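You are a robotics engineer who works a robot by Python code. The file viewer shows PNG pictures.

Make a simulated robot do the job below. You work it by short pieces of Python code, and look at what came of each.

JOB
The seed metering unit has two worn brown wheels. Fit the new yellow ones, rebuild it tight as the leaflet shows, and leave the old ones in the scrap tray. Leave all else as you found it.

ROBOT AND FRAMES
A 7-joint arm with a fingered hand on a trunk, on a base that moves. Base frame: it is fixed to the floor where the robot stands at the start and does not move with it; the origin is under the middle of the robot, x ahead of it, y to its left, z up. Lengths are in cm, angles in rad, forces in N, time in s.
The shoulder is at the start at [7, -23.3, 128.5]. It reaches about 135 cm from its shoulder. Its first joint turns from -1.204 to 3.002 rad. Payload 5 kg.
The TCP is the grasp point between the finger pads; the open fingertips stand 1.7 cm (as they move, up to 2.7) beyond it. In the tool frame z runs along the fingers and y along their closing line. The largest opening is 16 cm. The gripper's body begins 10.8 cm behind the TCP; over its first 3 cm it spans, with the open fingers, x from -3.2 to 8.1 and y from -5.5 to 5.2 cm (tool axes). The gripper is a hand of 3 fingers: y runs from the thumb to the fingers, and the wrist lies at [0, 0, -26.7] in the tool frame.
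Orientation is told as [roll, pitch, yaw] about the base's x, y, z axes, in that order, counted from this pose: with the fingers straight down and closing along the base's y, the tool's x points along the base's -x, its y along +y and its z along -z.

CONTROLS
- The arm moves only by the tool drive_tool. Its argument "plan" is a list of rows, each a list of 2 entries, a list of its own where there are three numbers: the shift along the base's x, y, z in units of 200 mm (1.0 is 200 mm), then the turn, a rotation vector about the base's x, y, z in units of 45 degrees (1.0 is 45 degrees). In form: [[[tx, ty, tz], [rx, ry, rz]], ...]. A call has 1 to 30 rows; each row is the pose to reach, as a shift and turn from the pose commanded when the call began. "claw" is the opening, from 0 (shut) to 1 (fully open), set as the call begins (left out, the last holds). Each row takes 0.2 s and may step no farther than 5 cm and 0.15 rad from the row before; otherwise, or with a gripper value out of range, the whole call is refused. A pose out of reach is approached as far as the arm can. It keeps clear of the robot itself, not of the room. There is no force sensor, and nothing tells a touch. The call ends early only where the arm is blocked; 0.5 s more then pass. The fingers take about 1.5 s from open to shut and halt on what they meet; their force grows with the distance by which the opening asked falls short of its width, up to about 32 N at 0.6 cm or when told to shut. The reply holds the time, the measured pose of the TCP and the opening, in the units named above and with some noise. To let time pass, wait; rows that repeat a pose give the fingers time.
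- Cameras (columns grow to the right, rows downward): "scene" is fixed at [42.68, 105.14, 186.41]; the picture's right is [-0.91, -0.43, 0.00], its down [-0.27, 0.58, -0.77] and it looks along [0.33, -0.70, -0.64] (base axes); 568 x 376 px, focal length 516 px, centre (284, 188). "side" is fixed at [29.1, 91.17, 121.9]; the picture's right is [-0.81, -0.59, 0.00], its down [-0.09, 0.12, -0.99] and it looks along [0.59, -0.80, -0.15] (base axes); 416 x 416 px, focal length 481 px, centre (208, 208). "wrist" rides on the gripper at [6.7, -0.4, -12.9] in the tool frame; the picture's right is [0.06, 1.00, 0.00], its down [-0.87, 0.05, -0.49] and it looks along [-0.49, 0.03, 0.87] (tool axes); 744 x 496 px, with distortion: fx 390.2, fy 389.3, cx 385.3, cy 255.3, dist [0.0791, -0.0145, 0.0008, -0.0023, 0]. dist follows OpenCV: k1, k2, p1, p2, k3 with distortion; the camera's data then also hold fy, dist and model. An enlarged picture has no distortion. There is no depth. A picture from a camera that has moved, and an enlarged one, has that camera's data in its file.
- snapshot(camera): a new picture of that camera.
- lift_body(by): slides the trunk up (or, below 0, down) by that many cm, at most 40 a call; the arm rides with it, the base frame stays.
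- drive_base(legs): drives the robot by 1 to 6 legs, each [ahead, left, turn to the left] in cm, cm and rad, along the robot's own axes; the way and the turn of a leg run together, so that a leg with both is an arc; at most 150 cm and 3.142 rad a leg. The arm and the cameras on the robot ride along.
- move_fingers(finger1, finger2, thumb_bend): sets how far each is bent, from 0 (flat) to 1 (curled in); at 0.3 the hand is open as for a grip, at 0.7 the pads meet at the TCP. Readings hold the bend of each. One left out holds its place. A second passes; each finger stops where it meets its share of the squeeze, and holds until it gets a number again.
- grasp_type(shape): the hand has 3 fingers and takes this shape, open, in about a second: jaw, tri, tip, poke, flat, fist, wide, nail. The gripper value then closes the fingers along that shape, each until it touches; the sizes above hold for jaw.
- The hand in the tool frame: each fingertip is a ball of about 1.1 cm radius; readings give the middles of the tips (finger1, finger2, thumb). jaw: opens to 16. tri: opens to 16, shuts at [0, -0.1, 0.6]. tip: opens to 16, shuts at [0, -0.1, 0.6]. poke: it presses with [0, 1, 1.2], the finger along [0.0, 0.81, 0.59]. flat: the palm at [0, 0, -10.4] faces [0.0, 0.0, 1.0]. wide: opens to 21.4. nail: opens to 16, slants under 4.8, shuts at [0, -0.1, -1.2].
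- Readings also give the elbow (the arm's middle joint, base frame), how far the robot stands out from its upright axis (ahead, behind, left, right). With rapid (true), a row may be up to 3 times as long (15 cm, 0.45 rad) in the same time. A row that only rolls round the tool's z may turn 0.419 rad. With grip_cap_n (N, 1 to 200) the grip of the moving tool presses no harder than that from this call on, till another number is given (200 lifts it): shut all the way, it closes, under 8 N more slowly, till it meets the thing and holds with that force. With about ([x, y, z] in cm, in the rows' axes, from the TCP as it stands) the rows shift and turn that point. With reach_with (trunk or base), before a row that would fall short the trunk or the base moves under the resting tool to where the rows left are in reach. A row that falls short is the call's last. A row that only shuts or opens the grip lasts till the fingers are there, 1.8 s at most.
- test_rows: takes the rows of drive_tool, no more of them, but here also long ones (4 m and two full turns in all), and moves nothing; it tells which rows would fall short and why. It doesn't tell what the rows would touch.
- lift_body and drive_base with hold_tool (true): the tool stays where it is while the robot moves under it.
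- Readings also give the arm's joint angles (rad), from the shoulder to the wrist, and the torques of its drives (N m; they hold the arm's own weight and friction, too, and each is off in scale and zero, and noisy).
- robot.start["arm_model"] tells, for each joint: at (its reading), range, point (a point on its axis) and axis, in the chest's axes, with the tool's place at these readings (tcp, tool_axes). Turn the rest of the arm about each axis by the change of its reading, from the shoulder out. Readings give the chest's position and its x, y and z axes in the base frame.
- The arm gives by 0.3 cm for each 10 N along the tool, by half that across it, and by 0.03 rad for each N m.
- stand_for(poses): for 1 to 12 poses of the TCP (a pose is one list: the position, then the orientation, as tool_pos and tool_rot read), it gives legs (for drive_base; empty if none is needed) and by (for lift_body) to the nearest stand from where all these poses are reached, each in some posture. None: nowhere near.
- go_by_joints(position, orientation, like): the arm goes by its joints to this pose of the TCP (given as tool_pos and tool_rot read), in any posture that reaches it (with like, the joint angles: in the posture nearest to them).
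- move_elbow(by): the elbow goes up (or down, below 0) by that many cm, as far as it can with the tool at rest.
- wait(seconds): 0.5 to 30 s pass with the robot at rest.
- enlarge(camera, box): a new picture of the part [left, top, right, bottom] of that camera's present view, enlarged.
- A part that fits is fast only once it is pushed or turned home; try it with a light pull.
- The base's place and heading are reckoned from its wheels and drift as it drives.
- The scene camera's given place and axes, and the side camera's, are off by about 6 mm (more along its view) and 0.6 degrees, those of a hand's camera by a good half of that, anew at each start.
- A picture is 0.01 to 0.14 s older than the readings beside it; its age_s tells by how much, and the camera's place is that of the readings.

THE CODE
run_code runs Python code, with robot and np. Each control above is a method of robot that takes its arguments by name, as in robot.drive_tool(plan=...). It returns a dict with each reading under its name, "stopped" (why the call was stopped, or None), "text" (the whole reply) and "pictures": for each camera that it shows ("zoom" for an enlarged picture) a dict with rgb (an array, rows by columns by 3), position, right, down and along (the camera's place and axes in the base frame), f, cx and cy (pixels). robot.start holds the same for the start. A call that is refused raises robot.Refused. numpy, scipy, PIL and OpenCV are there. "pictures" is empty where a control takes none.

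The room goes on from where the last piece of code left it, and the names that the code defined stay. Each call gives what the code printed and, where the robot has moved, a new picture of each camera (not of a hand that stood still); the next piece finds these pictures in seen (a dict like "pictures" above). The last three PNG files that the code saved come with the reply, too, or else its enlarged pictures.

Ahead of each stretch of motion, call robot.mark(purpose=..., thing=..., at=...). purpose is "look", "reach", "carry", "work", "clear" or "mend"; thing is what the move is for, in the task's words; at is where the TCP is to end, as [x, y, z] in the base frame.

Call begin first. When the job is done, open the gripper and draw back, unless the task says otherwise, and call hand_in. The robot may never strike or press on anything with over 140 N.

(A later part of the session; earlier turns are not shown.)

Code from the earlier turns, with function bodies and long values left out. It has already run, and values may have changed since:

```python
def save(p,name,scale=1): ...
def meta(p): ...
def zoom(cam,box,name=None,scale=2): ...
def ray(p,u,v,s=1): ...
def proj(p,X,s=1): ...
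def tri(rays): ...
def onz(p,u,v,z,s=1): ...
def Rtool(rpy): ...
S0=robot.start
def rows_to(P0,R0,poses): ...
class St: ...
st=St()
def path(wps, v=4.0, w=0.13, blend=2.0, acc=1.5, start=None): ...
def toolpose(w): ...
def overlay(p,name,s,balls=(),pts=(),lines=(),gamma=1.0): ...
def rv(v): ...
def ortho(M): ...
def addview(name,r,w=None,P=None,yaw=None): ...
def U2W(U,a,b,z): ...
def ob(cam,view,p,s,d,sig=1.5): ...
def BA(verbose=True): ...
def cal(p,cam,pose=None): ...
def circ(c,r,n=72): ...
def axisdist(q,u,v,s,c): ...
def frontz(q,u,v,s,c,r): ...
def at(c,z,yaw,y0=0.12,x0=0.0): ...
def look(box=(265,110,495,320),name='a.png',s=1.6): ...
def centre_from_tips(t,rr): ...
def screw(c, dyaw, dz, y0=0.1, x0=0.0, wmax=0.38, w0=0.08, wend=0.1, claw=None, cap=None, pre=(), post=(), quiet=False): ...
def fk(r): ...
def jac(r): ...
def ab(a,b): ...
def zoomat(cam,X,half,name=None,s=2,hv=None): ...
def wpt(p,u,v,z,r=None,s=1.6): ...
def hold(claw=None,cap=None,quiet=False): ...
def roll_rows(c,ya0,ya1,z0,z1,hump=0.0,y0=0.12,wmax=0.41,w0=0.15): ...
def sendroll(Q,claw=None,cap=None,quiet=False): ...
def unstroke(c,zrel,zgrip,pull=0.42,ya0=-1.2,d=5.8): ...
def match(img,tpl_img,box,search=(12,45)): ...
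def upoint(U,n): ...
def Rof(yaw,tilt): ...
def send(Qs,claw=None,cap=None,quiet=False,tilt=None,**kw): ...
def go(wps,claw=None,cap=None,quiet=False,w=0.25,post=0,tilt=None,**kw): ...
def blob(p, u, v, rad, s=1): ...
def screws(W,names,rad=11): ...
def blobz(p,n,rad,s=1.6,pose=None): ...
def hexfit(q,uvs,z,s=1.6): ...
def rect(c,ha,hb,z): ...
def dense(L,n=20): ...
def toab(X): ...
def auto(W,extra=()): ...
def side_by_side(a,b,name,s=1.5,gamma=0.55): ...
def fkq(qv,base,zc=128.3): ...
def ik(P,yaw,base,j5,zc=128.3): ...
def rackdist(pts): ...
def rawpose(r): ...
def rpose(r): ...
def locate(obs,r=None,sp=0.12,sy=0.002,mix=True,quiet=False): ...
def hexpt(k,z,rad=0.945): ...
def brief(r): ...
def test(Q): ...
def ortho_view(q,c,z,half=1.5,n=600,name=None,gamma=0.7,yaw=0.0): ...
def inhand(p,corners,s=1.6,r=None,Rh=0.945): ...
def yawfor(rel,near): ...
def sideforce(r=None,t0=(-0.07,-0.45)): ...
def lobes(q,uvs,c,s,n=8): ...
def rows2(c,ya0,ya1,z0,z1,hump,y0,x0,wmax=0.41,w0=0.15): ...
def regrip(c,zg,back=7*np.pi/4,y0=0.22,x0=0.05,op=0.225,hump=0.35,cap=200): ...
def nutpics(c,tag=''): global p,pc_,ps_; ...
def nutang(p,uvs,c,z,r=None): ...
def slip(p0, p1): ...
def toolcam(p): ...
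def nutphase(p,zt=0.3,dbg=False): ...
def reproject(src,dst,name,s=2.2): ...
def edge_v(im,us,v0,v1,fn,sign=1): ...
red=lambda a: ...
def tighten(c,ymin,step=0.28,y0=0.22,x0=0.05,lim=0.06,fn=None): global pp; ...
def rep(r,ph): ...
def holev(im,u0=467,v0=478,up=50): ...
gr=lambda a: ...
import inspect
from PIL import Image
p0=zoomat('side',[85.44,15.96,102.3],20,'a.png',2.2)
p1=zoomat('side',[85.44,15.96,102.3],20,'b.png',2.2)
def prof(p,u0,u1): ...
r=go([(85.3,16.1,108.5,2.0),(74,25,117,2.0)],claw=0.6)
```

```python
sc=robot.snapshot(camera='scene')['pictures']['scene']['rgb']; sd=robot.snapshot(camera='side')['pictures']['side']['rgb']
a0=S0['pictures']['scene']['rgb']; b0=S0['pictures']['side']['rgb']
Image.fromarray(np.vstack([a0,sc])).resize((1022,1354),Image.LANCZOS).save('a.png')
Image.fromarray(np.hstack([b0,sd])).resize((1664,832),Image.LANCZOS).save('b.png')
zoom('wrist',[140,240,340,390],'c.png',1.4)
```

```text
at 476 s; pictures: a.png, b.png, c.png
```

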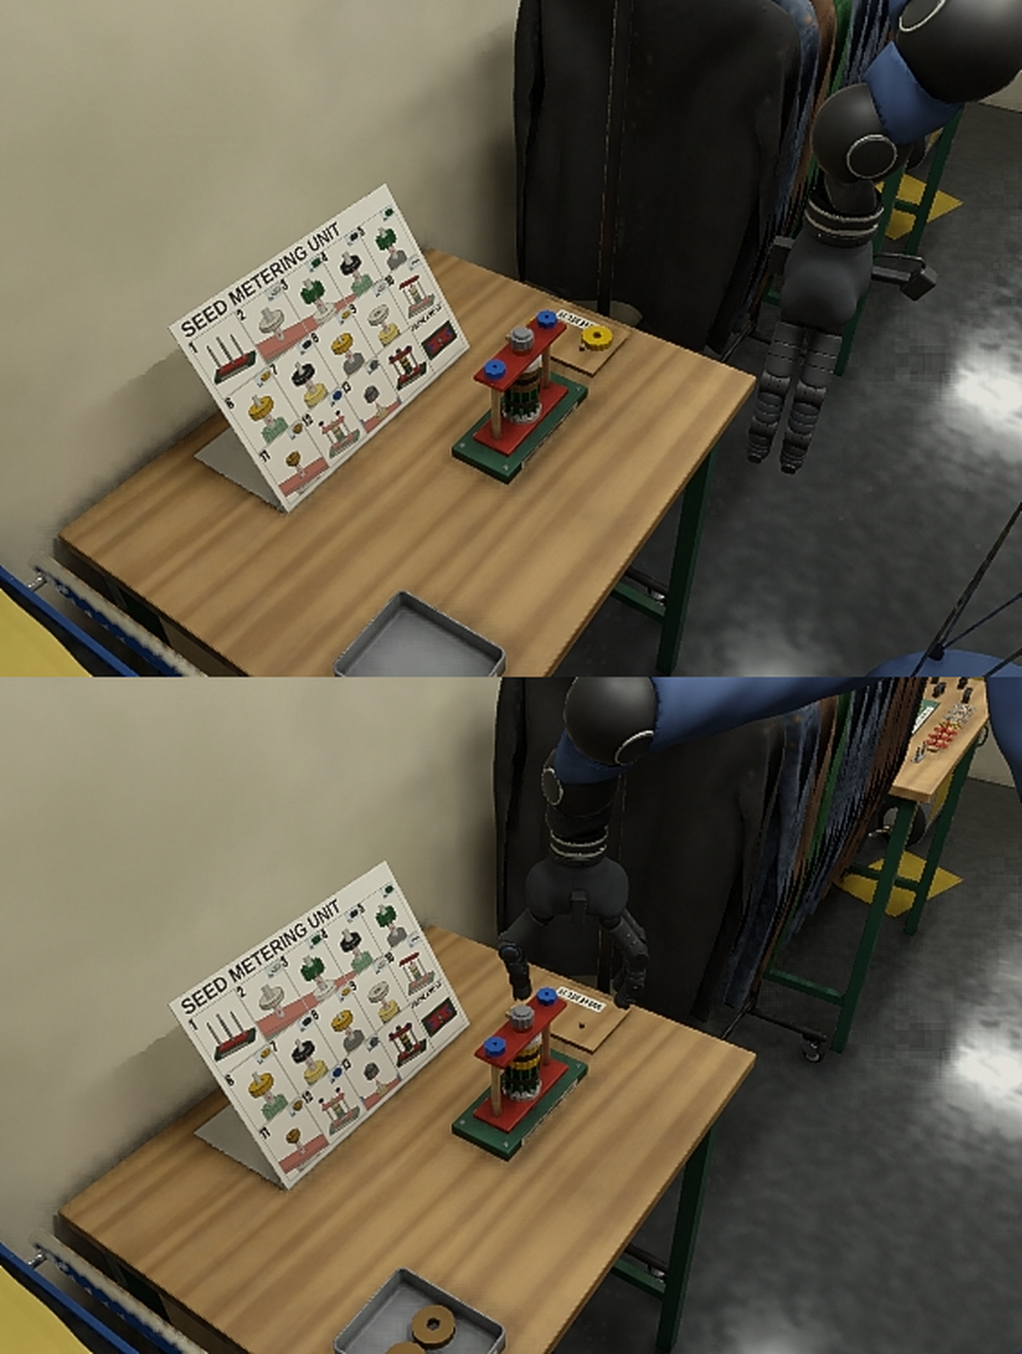

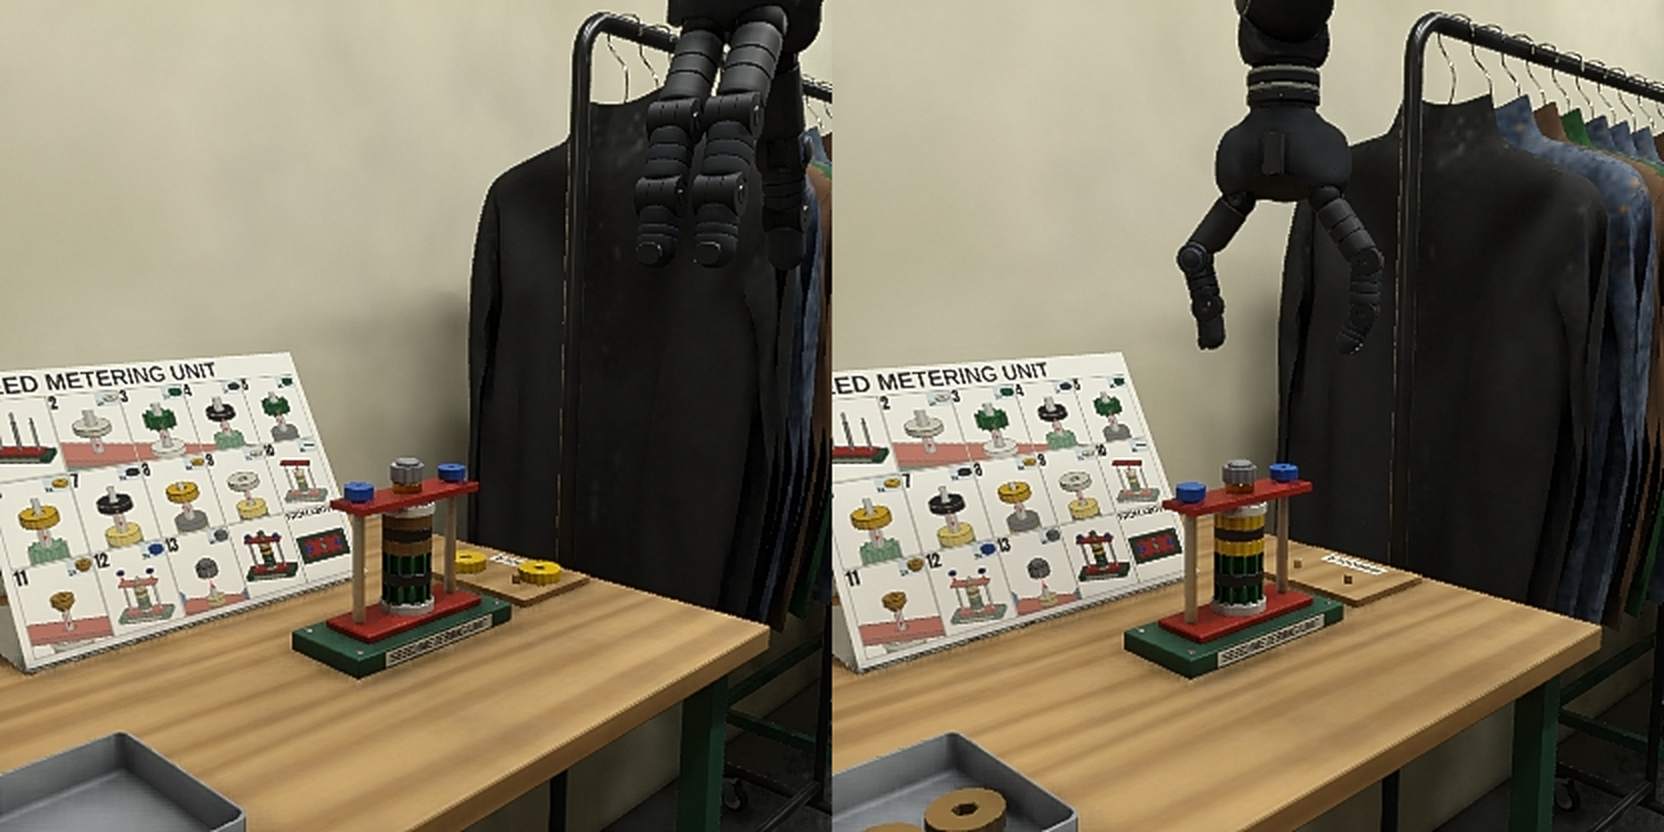

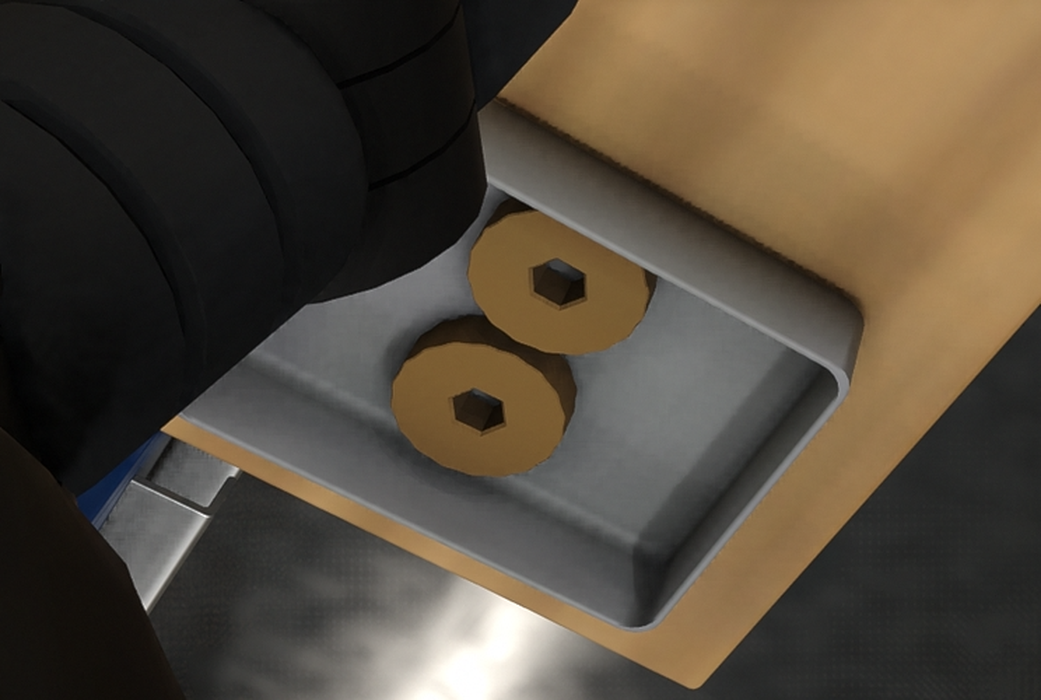

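```python
def enh(a,g=0.5):
    return (np.clip((a/255.)**g*1.25-0.12,0,1)*255).astype(np.uint8)
def crop(a,b,s): return np.array(Image.fromarray(enh(a[b[1]:b[3],b[0]:b[2]])).resize(((b[2]-b[0])*s,(b[3]-b[1])*s),Image.BICUBIC))
B=(260,0,500,230)
Image.fromarray(np.hstack([crop(a0,B,4),crop(sc,B,4)])).save('a.png')
B=(206,0,416,330)
Image.fromarray(np.hstack([crop(b0,B,4),crop(sd,B,4)])).save('b.png')
p=robot.enlarge(camera='side',box=[266,0,416,150])['pictures']['zoom']
Image.fromarray(enh(p['rgb'])).resize((1040,1040),Image.BICUBIC).save('c.png')
```

```text
at 476 s; pictures: a.png, b.png, c.png
```

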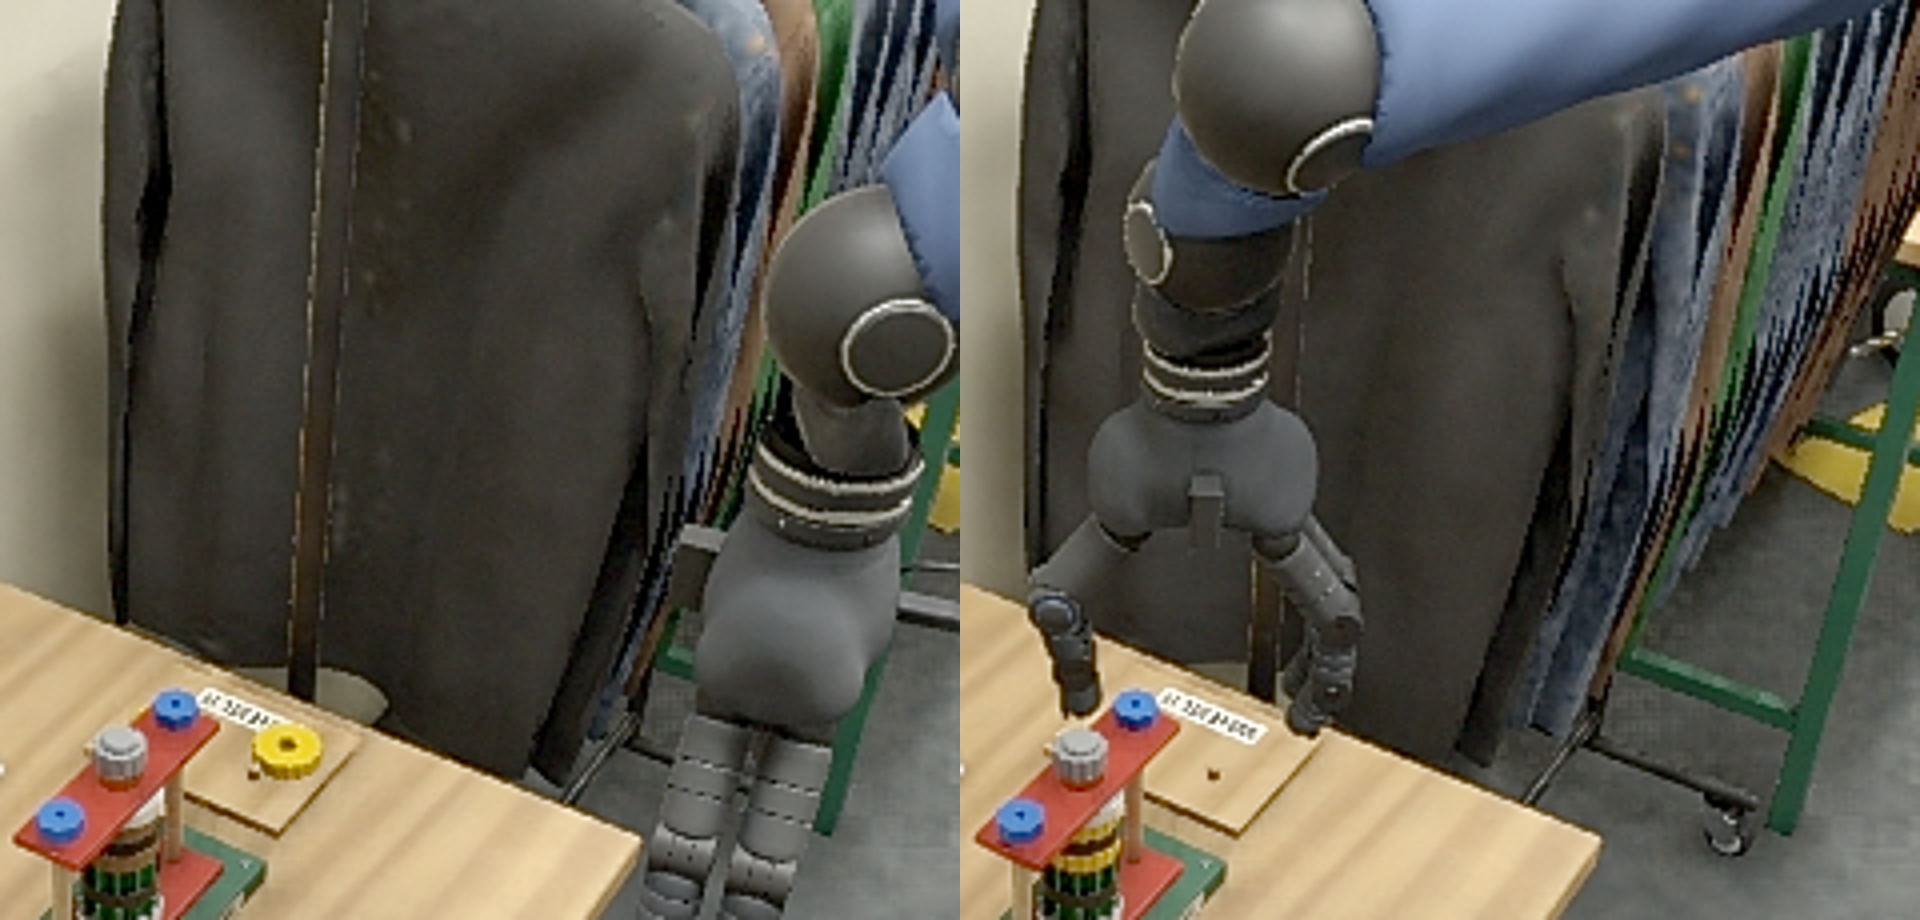

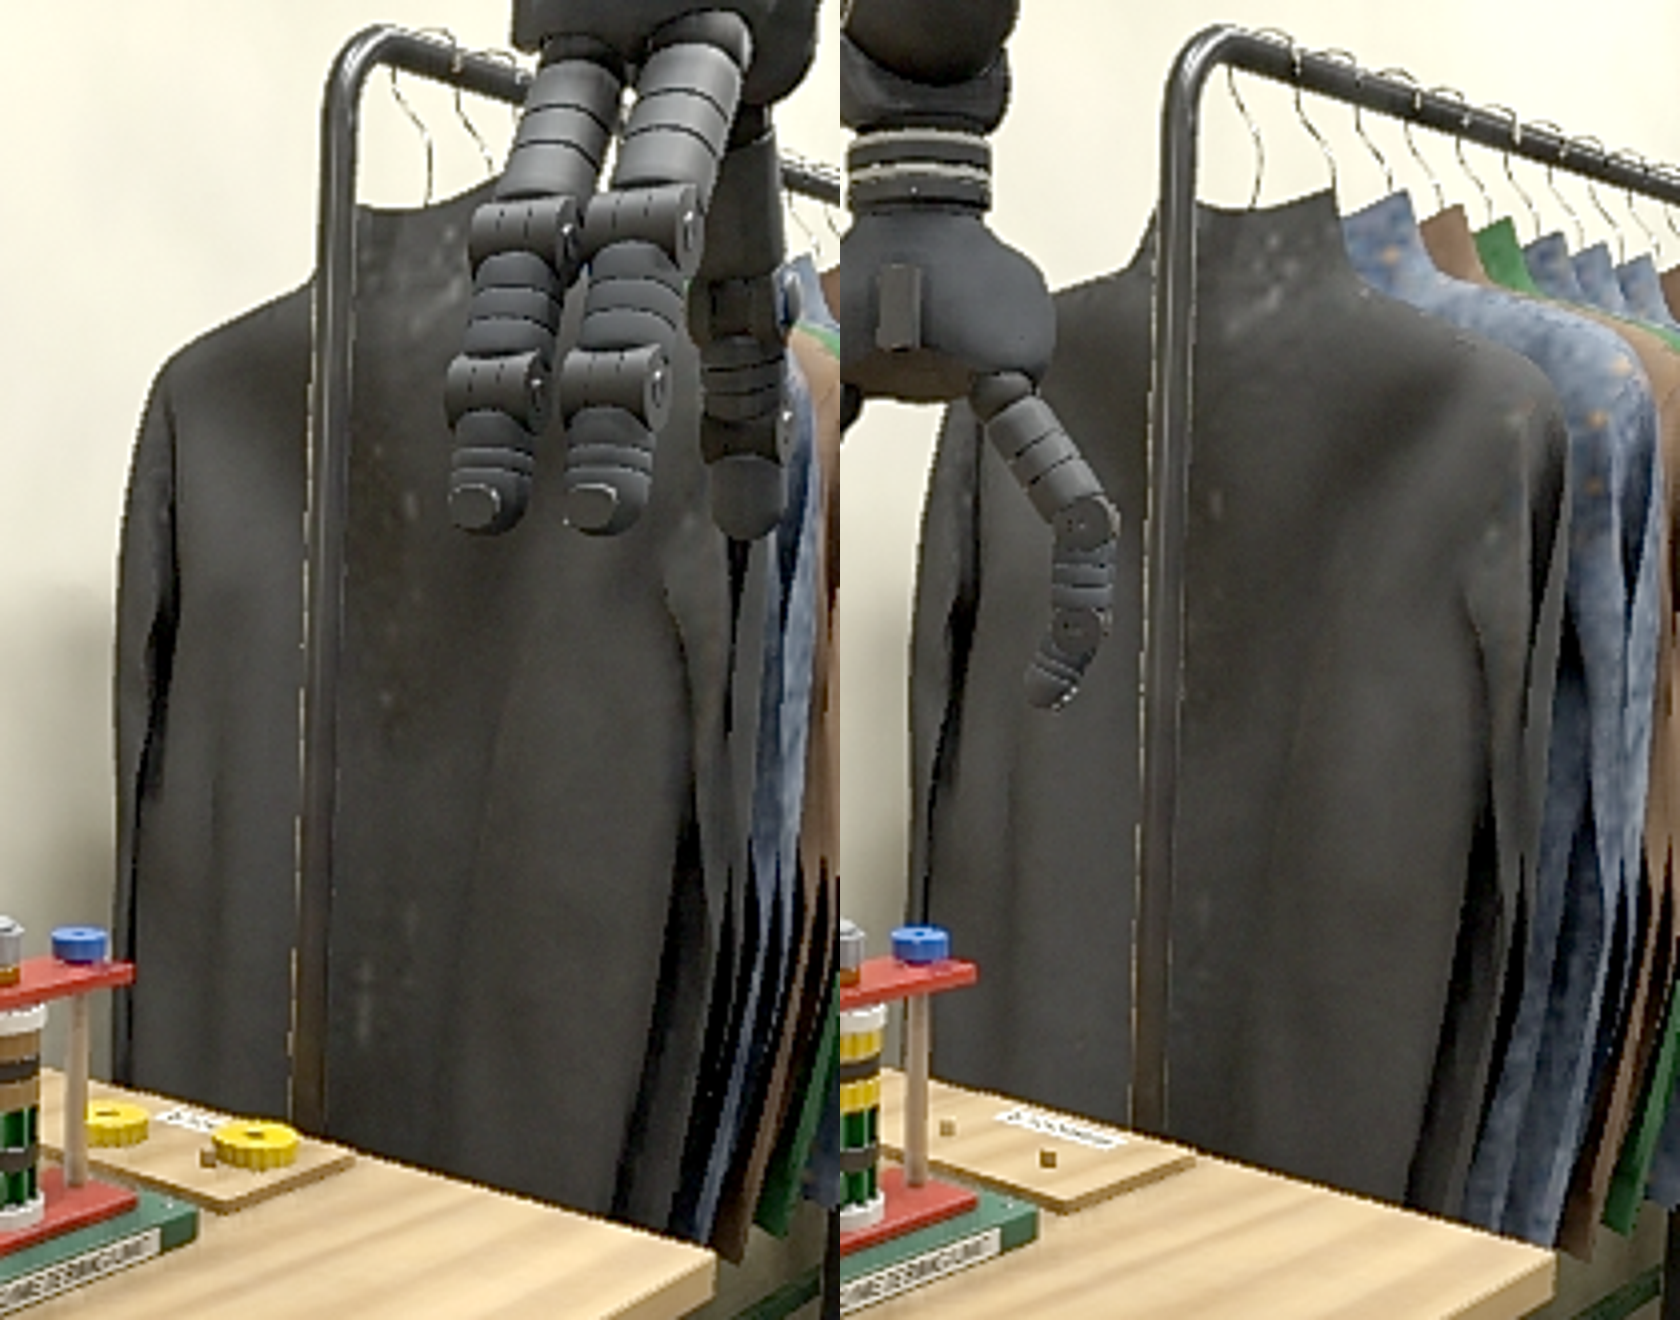

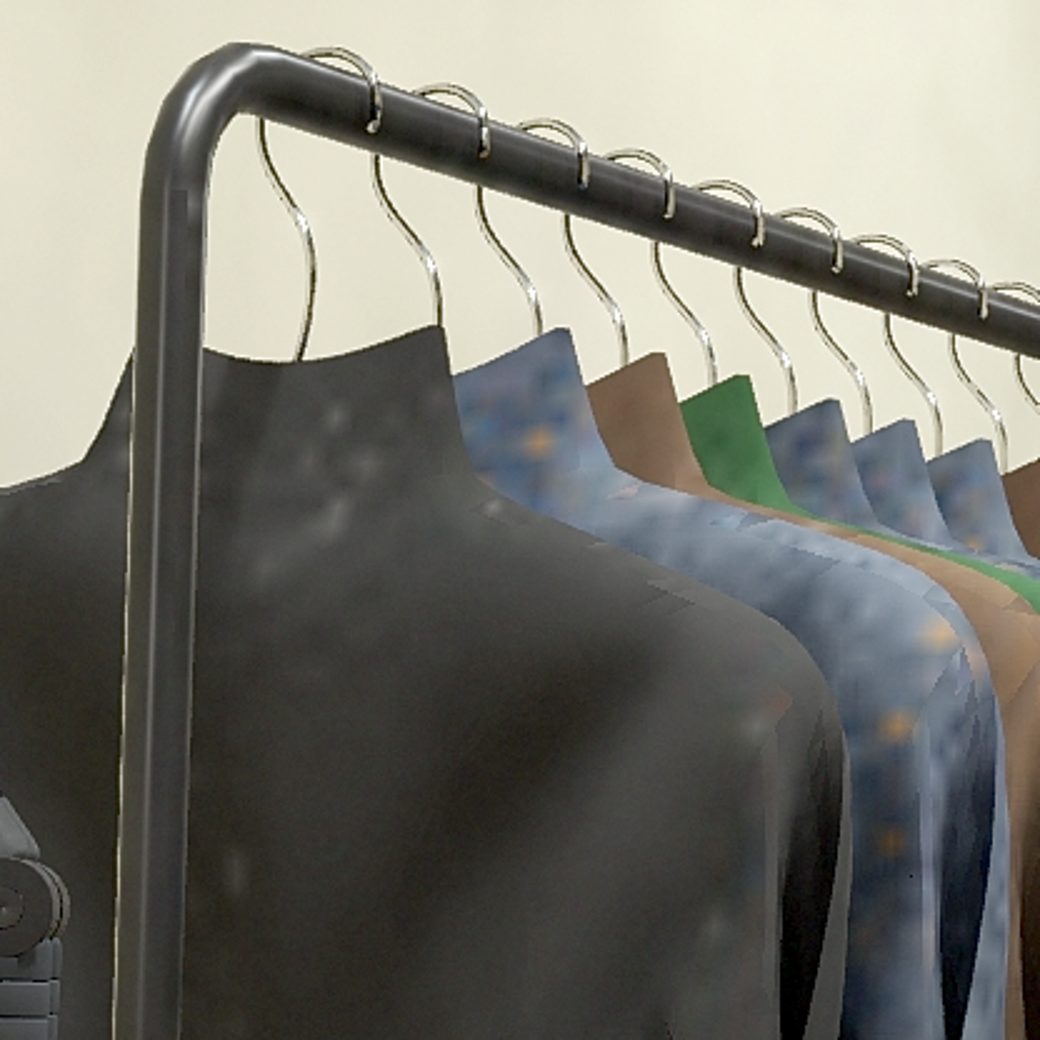

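Request:
hand_in()

```text
Handed in.
```

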